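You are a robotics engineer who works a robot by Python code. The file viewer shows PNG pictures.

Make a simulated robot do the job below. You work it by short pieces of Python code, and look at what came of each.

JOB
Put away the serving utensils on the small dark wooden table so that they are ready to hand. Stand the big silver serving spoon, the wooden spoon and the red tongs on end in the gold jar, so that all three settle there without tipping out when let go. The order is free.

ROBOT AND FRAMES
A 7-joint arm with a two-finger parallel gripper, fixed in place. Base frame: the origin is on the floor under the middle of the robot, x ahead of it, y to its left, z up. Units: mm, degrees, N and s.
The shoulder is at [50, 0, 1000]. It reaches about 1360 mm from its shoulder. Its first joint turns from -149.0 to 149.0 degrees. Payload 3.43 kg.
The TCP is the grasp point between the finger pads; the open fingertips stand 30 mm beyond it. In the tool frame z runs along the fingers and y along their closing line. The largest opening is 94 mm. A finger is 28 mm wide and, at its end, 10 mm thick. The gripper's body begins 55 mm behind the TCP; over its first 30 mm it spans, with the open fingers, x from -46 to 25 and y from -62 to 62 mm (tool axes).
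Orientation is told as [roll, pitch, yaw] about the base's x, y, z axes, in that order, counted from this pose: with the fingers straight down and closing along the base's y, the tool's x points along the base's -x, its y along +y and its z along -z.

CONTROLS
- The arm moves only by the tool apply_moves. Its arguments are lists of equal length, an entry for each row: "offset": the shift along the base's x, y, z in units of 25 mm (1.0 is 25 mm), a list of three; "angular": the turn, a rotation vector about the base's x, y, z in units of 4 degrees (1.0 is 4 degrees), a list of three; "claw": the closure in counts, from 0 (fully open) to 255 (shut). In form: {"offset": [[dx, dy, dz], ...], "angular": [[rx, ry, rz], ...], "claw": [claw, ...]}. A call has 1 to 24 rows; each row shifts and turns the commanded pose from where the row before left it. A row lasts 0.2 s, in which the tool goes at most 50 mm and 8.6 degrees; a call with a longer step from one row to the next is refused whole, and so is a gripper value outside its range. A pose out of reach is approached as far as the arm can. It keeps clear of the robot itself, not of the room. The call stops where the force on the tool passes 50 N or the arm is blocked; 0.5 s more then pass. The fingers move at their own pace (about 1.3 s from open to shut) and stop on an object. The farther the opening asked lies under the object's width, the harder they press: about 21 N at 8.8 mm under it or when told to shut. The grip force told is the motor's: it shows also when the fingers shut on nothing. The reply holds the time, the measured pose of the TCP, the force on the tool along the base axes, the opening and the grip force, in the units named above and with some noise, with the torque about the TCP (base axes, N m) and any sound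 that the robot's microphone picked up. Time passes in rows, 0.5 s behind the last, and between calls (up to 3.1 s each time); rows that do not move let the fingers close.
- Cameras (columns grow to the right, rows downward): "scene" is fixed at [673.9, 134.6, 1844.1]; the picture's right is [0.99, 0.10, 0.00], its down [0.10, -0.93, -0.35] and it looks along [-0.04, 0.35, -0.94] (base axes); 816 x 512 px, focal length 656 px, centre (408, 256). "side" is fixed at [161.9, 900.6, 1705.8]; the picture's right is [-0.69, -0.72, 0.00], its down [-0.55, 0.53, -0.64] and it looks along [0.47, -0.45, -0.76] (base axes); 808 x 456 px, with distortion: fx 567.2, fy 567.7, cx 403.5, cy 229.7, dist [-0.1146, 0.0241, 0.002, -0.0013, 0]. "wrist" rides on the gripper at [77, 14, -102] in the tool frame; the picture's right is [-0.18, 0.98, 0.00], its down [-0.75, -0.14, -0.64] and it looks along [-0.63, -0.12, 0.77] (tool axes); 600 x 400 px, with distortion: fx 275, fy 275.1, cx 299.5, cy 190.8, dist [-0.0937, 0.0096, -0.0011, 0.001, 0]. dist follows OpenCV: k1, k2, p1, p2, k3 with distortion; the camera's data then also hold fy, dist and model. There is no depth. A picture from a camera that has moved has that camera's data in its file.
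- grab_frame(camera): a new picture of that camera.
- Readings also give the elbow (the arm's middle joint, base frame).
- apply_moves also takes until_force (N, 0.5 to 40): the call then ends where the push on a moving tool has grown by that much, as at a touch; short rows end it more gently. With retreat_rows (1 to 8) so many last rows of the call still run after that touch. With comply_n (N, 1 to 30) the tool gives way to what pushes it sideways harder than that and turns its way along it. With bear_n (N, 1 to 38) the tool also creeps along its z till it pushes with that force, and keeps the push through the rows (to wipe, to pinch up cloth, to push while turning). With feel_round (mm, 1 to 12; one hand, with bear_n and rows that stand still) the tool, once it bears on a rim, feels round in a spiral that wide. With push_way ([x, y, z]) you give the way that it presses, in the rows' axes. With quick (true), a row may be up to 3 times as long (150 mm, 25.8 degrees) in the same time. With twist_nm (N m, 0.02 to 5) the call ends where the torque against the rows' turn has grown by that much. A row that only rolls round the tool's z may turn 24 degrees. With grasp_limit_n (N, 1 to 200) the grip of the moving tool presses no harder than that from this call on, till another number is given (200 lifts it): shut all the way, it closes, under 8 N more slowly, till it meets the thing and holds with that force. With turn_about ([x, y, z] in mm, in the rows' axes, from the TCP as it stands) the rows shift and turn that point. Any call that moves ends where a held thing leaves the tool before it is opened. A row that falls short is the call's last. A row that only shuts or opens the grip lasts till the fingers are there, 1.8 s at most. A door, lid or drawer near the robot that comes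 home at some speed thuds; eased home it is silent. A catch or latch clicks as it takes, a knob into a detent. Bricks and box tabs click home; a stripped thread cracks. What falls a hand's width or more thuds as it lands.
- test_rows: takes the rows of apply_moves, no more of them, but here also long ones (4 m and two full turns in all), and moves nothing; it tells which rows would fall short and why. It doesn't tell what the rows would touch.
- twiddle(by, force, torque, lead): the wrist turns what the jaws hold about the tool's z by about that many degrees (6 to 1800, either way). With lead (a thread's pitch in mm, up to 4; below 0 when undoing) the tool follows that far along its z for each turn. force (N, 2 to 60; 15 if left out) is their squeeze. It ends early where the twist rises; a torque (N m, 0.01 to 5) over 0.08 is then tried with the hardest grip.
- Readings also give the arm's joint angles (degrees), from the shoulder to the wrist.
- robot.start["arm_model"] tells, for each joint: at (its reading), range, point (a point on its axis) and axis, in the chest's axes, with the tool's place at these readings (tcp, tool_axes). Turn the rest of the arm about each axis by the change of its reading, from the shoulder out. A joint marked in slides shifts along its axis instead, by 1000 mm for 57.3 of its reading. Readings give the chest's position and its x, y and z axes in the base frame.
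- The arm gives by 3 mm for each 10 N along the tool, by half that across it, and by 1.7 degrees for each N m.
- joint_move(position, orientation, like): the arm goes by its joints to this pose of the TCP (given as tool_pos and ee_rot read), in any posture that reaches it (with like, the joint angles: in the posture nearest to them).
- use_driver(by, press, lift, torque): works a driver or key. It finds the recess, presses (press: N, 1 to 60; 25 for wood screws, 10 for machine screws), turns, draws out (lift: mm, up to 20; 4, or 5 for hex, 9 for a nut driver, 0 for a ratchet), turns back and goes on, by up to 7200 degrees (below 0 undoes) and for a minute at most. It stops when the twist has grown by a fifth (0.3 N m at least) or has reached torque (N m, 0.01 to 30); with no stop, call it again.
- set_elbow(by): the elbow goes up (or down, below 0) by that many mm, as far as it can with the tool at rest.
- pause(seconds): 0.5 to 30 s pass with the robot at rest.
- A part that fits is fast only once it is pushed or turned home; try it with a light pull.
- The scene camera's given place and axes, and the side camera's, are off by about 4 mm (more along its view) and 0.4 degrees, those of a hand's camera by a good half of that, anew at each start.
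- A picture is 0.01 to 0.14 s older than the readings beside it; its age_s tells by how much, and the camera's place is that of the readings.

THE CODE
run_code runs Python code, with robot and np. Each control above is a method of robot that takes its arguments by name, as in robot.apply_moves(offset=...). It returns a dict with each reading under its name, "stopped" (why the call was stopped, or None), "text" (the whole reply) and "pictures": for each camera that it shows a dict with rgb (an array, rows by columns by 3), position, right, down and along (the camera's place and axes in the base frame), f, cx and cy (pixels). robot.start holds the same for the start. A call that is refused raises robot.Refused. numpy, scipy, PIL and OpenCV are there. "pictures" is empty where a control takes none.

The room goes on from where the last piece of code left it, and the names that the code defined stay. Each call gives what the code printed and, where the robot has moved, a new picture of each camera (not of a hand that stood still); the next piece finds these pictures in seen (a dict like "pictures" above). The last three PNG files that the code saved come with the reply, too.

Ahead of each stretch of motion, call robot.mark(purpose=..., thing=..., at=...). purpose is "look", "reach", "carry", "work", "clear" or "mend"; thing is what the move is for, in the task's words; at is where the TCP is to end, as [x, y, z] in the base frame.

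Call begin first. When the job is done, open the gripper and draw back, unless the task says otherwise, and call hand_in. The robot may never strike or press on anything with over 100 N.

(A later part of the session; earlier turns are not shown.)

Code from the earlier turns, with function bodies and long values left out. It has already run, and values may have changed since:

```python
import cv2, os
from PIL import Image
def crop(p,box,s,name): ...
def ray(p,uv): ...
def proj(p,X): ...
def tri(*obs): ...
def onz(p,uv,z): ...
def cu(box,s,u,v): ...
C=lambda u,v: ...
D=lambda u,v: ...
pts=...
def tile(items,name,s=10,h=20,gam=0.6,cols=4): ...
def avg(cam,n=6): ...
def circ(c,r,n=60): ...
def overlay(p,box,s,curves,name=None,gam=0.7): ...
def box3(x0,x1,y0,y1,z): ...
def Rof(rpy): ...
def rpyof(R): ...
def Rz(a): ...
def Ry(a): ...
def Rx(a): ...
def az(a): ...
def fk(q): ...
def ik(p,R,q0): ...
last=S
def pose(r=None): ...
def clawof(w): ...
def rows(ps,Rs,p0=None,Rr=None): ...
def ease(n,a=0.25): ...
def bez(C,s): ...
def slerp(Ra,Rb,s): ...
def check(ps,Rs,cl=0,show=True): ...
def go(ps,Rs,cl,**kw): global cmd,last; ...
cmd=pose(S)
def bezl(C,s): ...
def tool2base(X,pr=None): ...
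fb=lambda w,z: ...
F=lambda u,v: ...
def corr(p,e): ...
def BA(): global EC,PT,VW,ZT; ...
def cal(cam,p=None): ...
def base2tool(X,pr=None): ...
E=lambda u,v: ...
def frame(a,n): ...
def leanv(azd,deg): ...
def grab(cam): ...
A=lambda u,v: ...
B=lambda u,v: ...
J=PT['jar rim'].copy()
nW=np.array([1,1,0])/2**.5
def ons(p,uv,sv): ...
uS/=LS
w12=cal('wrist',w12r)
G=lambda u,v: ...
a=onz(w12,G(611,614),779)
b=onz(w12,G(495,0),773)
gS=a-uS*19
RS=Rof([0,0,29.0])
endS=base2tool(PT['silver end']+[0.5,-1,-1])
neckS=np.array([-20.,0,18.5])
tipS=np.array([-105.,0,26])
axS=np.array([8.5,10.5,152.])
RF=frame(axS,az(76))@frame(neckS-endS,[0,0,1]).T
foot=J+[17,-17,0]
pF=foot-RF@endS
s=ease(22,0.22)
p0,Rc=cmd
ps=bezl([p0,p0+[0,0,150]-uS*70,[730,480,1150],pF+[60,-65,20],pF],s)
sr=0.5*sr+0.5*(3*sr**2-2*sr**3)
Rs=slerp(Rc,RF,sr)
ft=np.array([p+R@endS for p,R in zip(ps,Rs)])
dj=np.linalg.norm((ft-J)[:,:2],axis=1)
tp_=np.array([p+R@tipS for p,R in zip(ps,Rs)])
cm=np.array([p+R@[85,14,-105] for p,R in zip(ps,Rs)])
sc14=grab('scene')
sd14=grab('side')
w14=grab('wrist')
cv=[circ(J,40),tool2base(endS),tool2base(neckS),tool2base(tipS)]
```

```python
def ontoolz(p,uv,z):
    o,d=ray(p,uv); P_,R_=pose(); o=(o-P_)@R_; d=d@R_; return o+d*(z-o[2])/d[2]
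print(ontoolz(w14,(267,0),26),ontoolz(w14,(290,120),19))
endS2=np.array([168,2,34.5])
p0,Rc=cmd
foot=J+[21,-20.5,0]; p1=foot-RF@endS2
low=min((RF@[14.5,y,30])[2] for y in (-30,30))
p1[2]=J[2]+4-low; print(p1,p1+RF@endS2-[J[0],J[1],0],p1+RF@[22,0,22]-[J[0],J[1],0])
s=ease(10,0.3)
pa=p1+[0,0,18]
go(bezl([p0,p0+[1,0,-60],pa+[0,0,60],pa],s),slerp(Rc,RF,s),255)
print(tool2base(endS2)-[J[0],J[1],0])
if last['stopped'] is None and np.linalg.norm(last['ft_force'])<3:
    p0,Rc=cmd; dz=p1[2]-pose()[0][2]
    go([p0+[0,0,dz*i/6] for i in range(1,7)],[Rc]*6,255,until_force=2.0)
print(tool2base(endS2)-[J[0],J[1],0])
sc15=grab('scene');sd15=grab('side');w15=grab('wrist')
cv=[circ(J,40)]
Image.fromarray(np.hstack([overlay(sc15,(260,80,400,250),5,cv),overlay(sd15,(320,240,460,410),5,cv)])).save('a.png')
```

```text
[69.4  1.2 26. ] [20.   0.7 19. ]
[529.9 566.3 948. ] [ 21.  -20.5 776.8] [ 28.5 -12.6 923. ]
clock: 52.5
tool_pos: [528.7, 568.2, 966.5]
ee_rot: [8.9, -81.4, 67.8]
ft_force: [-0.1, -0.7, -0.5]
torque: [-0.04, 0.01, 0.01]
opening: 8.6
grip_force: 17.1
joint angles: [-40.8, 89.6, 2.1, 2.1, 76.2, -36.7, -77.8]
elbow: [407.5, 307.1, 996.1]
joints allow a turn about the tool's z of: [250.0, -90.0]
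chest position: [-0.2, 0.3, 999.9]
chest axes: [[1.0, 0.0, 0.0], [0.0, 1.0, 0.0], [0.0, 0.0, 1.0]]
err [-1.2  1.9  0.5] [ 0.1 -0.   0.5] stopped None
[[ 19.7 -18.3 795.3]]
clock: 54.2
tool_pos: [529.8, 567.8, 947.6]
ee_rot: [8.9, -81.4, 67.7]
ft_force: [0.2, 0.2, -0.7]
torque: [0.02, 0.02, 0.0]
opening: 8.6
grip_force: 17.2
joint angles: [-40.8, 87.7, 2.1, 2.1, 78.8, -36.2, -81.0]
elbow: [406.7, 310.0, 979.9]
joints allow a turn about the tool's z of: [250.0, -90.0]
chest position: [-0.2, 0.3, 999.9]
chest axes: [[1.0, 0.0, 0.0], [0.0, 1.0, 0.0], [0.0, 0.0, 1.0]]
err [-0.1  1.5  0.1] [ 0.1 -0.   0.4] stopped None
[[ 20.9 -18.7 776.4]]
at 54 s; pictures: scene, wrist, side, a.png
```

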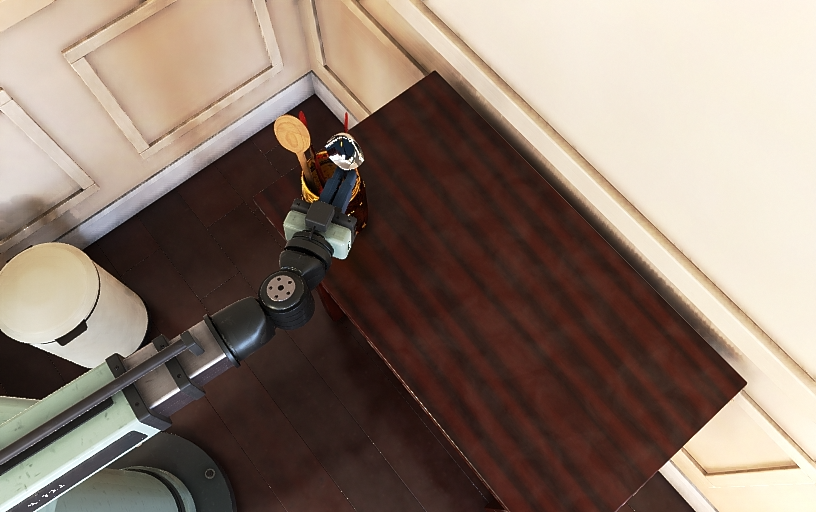

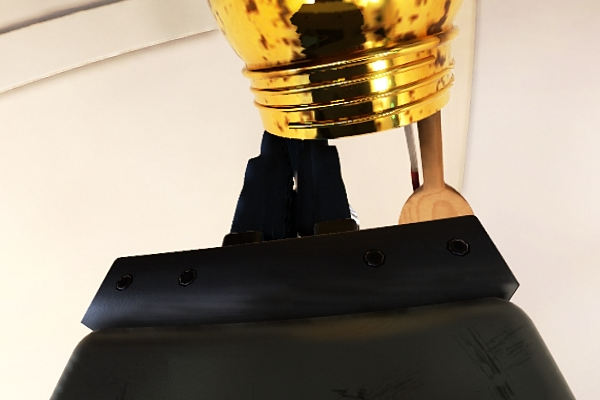

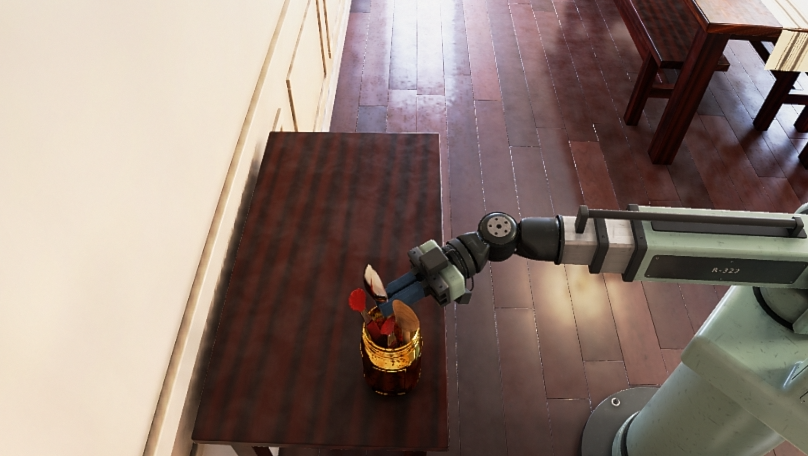

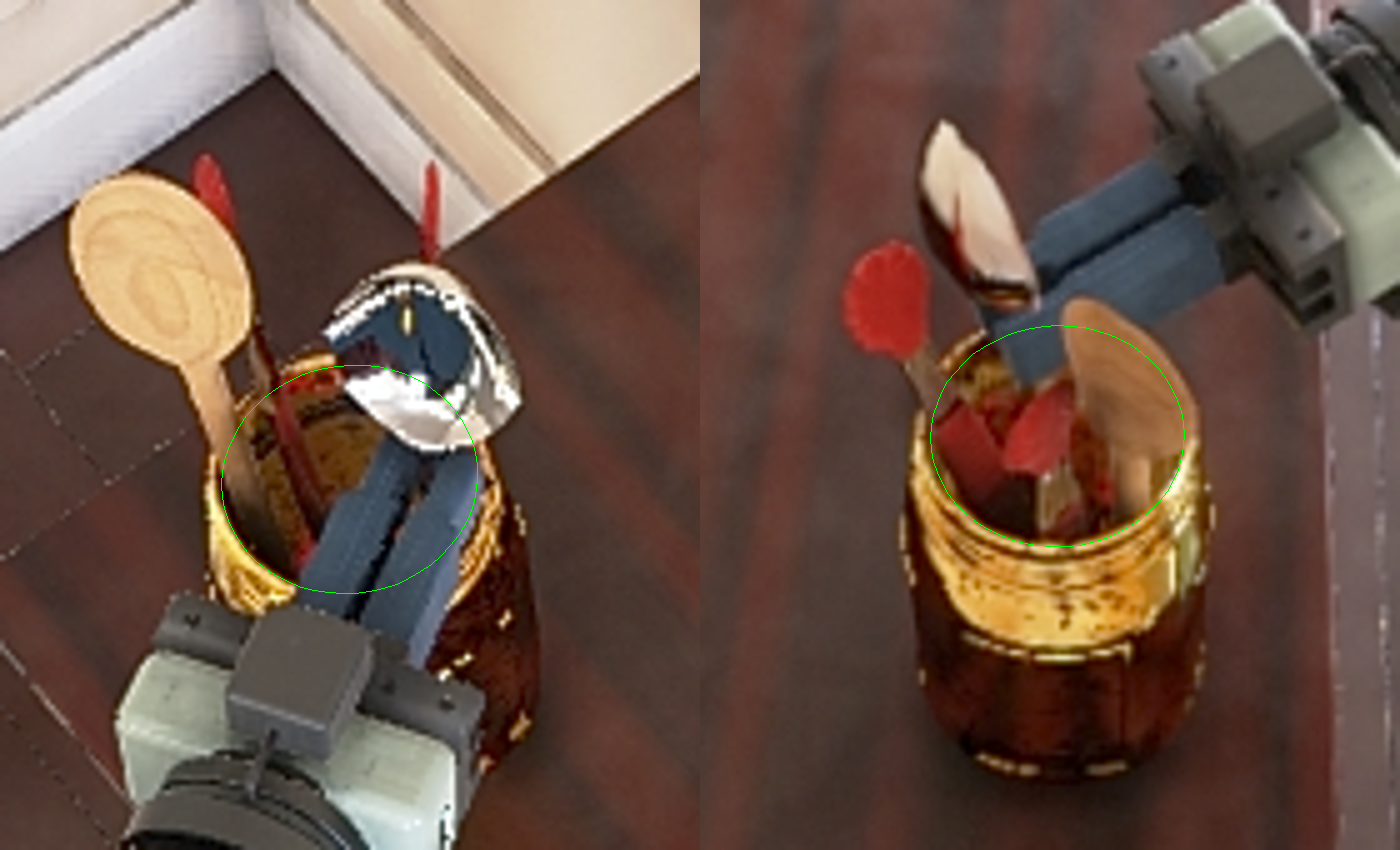

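```python
p0,Rc=cmd
p1=p0+[25,-130,35]
s=ease(7,0.4)
ps=np.vstack([p0,p0,p0,bezl([p0,p0-Rc[:,2]*65,p1],s)]); Rs=[Rc]*len(ps)
check(ps,Rs)
robot.mark(purpose='clear',thing='big silver serving spoon',at=p1.tolist())
go(ps,Rs,clawof(38))
sc16=grab('scene');sd16=grab('side');w16=grab('wrist')
Image.fromarray(np.hstack([overlay(sc16,(260,80,400,250),5,cv),overlay(sd16,(320,240,460,410),5,cv)])).save('a.png')
Image.fromarray(overlay(w16,(200,0,500,260),3,[])[::-1,::-1]).save('b.png')
```

```text
max step 33.29155665465185 0.0
[529.9 566.3 947.5] [-40.8  87.8   2.1   2.1  78.4 -35.9 -80.5]
[529.9 566.3 947.5] [-40.8  87.8   2.1   2.1  78.4 -35.9 -80.5]
[529.9 566.3 947.5] [-40.8  87.8   2.1   2.1  78.4 -35.9 -80.5]
[528.6 560.6 948.5] [-40.5  87.9   1.9   1.9  78.3 -36.2 -80.5]
[526.2 543.2 951.6] [-39.3  88.1   1.6   1.6  78.3 -37.5 -80.4]
[526.8 514.2 958.1] [-36.8  88.8   1.1   1.1  78.  -40.  -80.2]
[533.6 482.8 966.8] [-33.6  89.7   0.7   0.7  77.7 -43.3 -79.9]
[544.2 456.3 975.3] [-30.6  90.6   0.6   0.6  77.5 -46.5 -79.5]
[552.1 441.2 980.7] [-28.7  91.2   0.5   0.5  77.4 -48.5 -79.3]
[554.9 436.3 982.5] [-28.1  91.4   0.6   0.6  77.3 -49.1 -79.2]
every row is in reach
clock: 57.2
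tool_pos: [556.0, 436.6, 983.2]
ee_rot: [8.9, -81.4, 67.9]
ft_force: [-0.1, -0.3, -0.4]
torque: [0.0, -0.03, 0.0]
opening: 37.5
grip_force: 0.0
joint angles: [-27.9, 91.3, 0.6, 0.6, 77.7, -49.6, -79.6]
elbow: [421.3, 194.5, 1011.6]
joints allow a turn about the tool's z of: [250.0, -90.0]
chest position: [-0.2, 0.3, 999.9]
chest axes: [[1.0, 0.0, 0.0], [0.0, 1.0, 0.0], [0.0, 0.0, 1.0]]
err [1.1 0.3 0.7] [ 0.1 -0.   0.6] stopped None
at 57 s; pictures: scene, wrist, side, a.png, b.png
```

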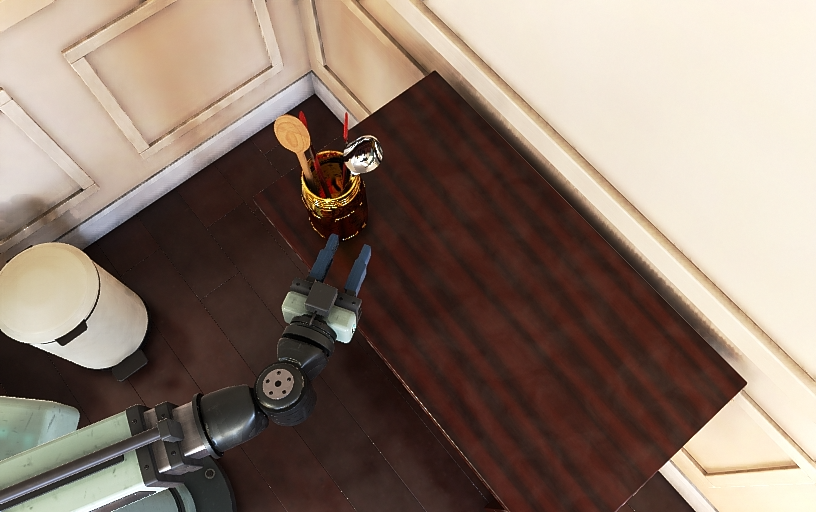

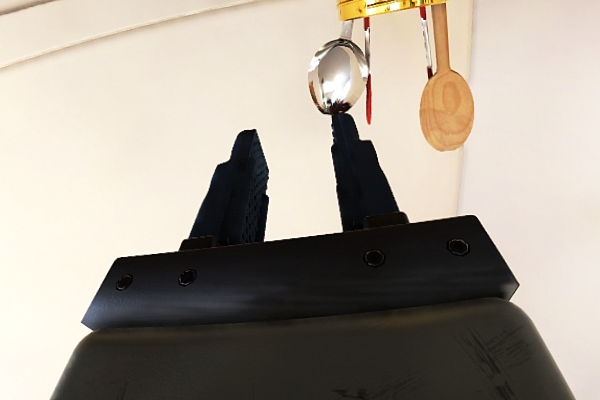

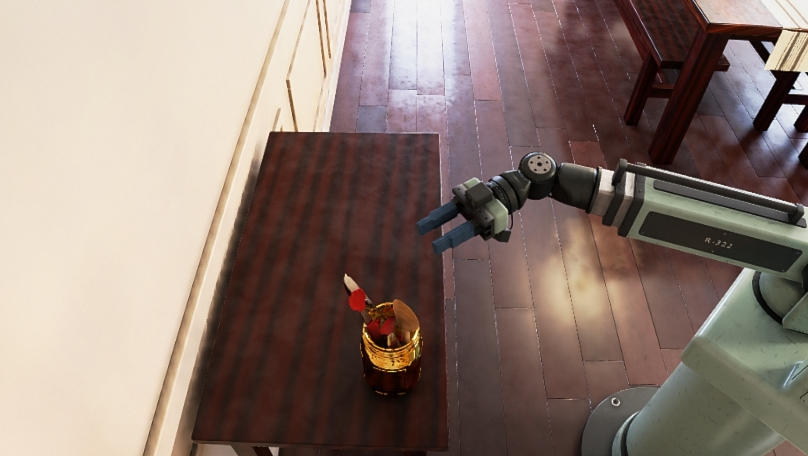

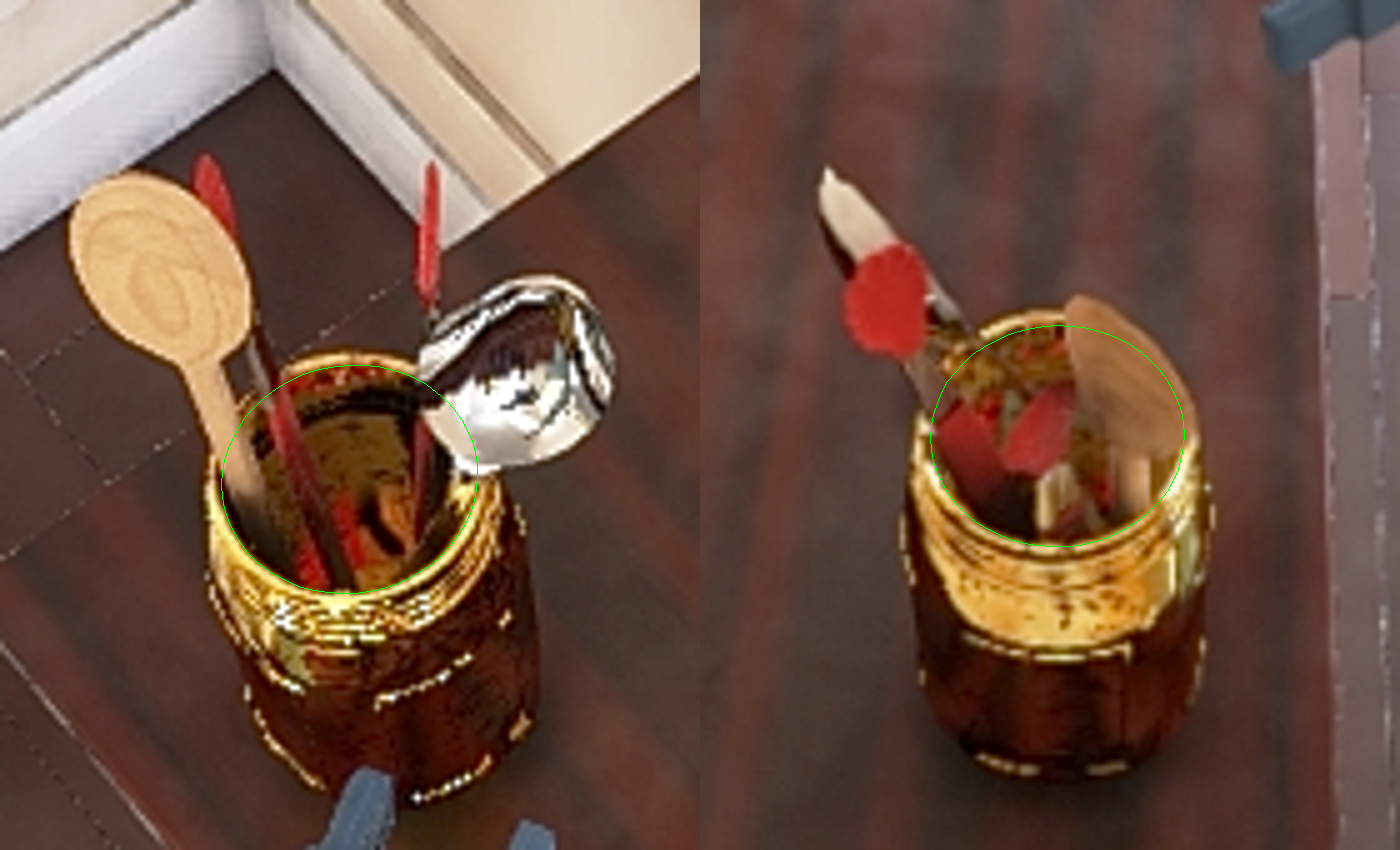

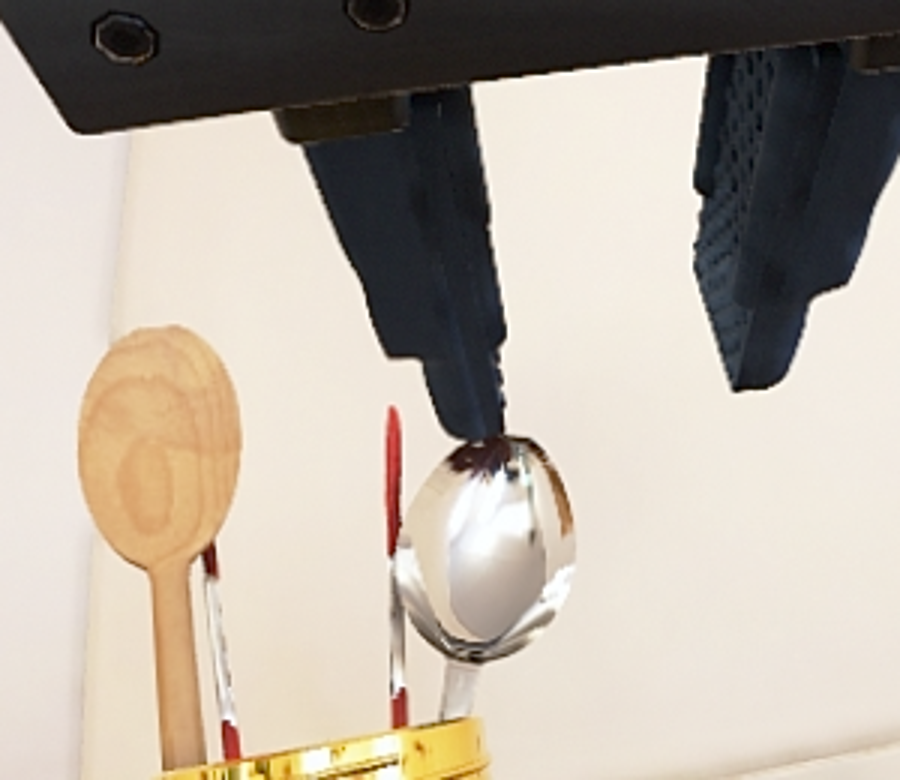

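```python
A=lambda u,v:cu((260,80),5,u,v); B=lambda u,v:cu((320,240),5,u-700,v); H=lambda u,v:cu((200,0),3,900-u,780-v)
tip=tri((sc16,A(590,295)),(sd16,B(828,167)),(w16,H(510,434))); neck=tri((sd16,B(957,316)),(w16,H(463,662)))
print('silver tip',tip,'neck',neck)
print('wood neck',tri((sc16,A(197,368)),(w16,H(168,570))))
r=robot.pause(seconds=3); print(r['text'])
sc17=grab('scene');sd17=grab('side')
for a,b,bx in ((sc16,sc17,(260,80,400,230)),(sd16,sd17,(330,260,430,410))):
    d=np.abs(cv2.blur(a['rgb'],(3,3)).astype(int)-cv2.blur(b['rgb'],(3,3)))[bx[1]:bx[3],bx[0]:bx[2]].max(2); print(d.mean(),d.max(),(d>40).sum())
Image.fromarray(np.hstack([overlay(sc17,(260,80,400,250),5,cv),overlay(sd17,(320,240,460,410),5,cv)])).save('a.png')
```

```text
silver tip (array([ 579.3,  619.3, 1012.1]), [3.1, 1.8, 4.5]) neck (array([548.4, 598.1, 940.3]), [2.9, 2.9])
wood neck (array([464.6, 602.2, 976.9]), [0.1, 0.1])
clock: 60.2
tool_pos: [555.9, 436.9, 983.1]
ee_rot: [8.9, -81.4, 67.8]
ft_force: [-0.5, -0.5, 0.1]
mean force: [-0.04, 0.05, -0.12]
torque: [0.04, -0.02, -0.01]
opening: 37.5
grip_force: 0.0
joint angles: [-28.0, 91.3, 0.6, 0.6, 77.7, -49.6, -79.6]
elbow: [423.2, 198.7, 1009.1]
chest position: [-0.2, 0.3, 999.9]
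chest axes: [[1.0, 0.0, 0.0], [0.0, 1.0, 0.0], [0.0, 0.0, 1.0]]
0.7648095238095238 4 0
0.7698 2 0
at 60 s; pictures: scene, wrist, side, a.png
```

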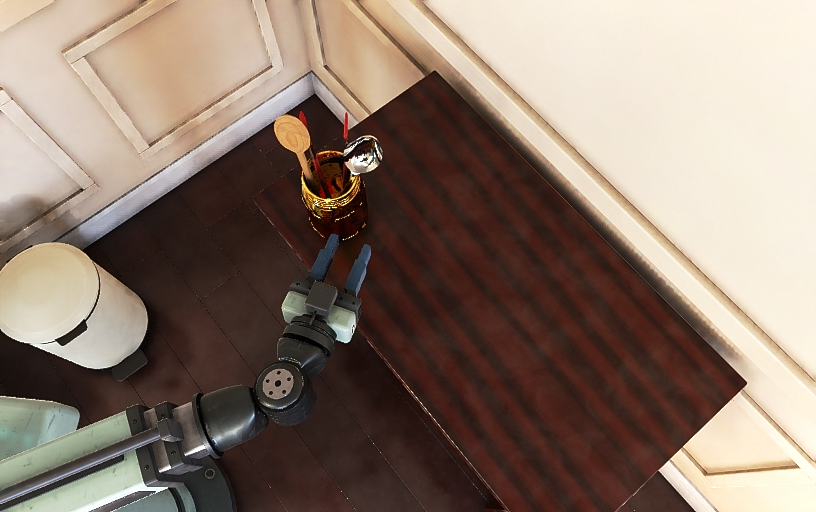

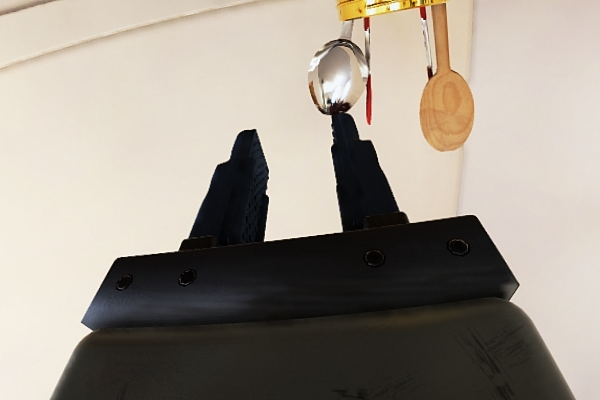

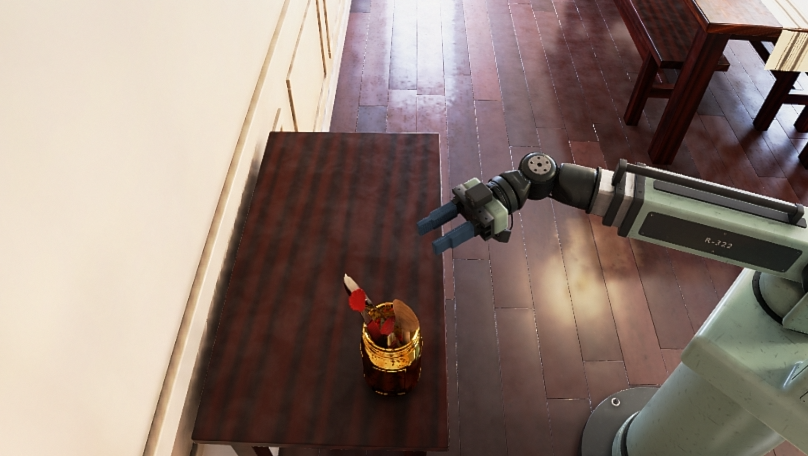

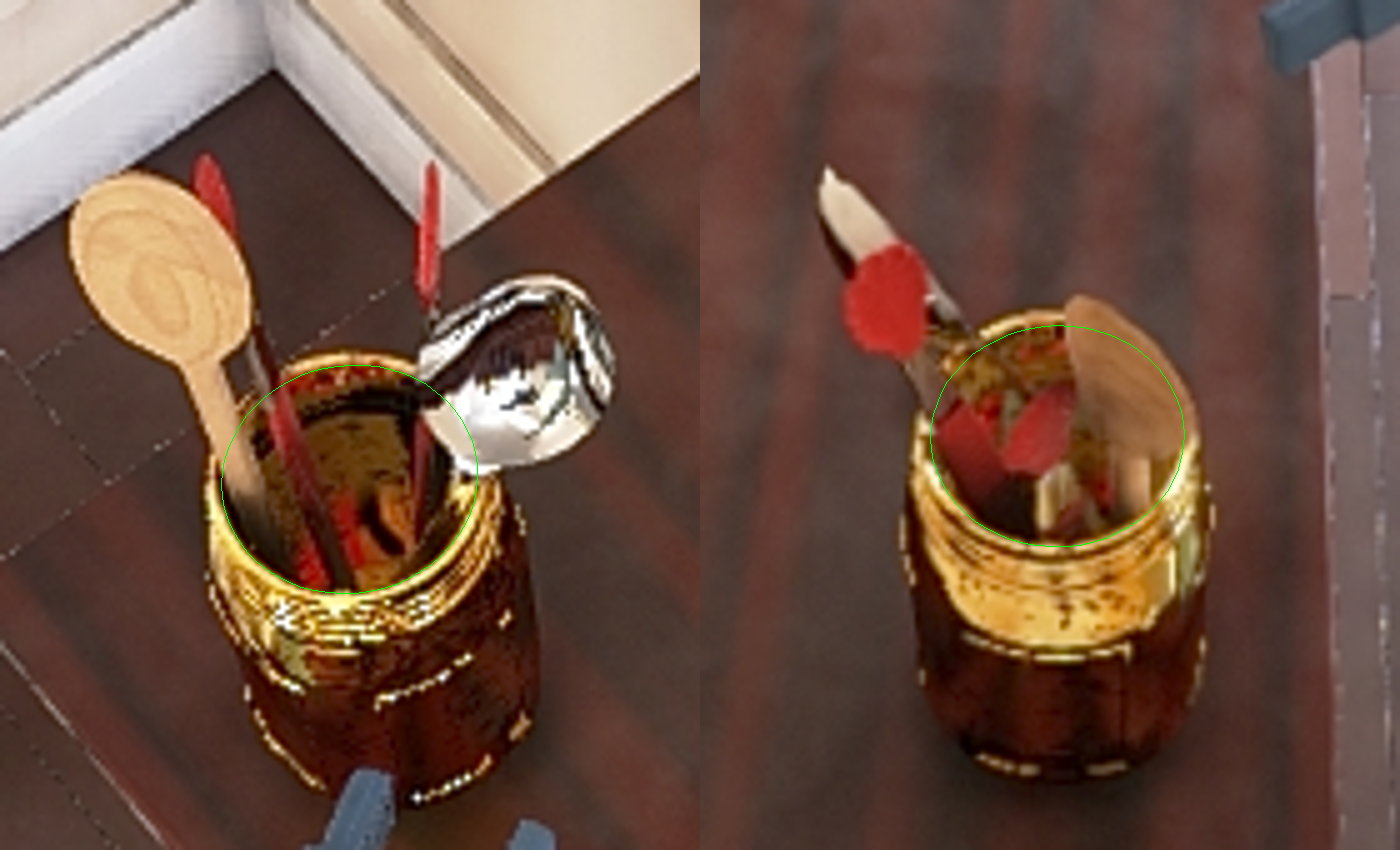

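Request:
hand_in()

```text
Handed in.
```

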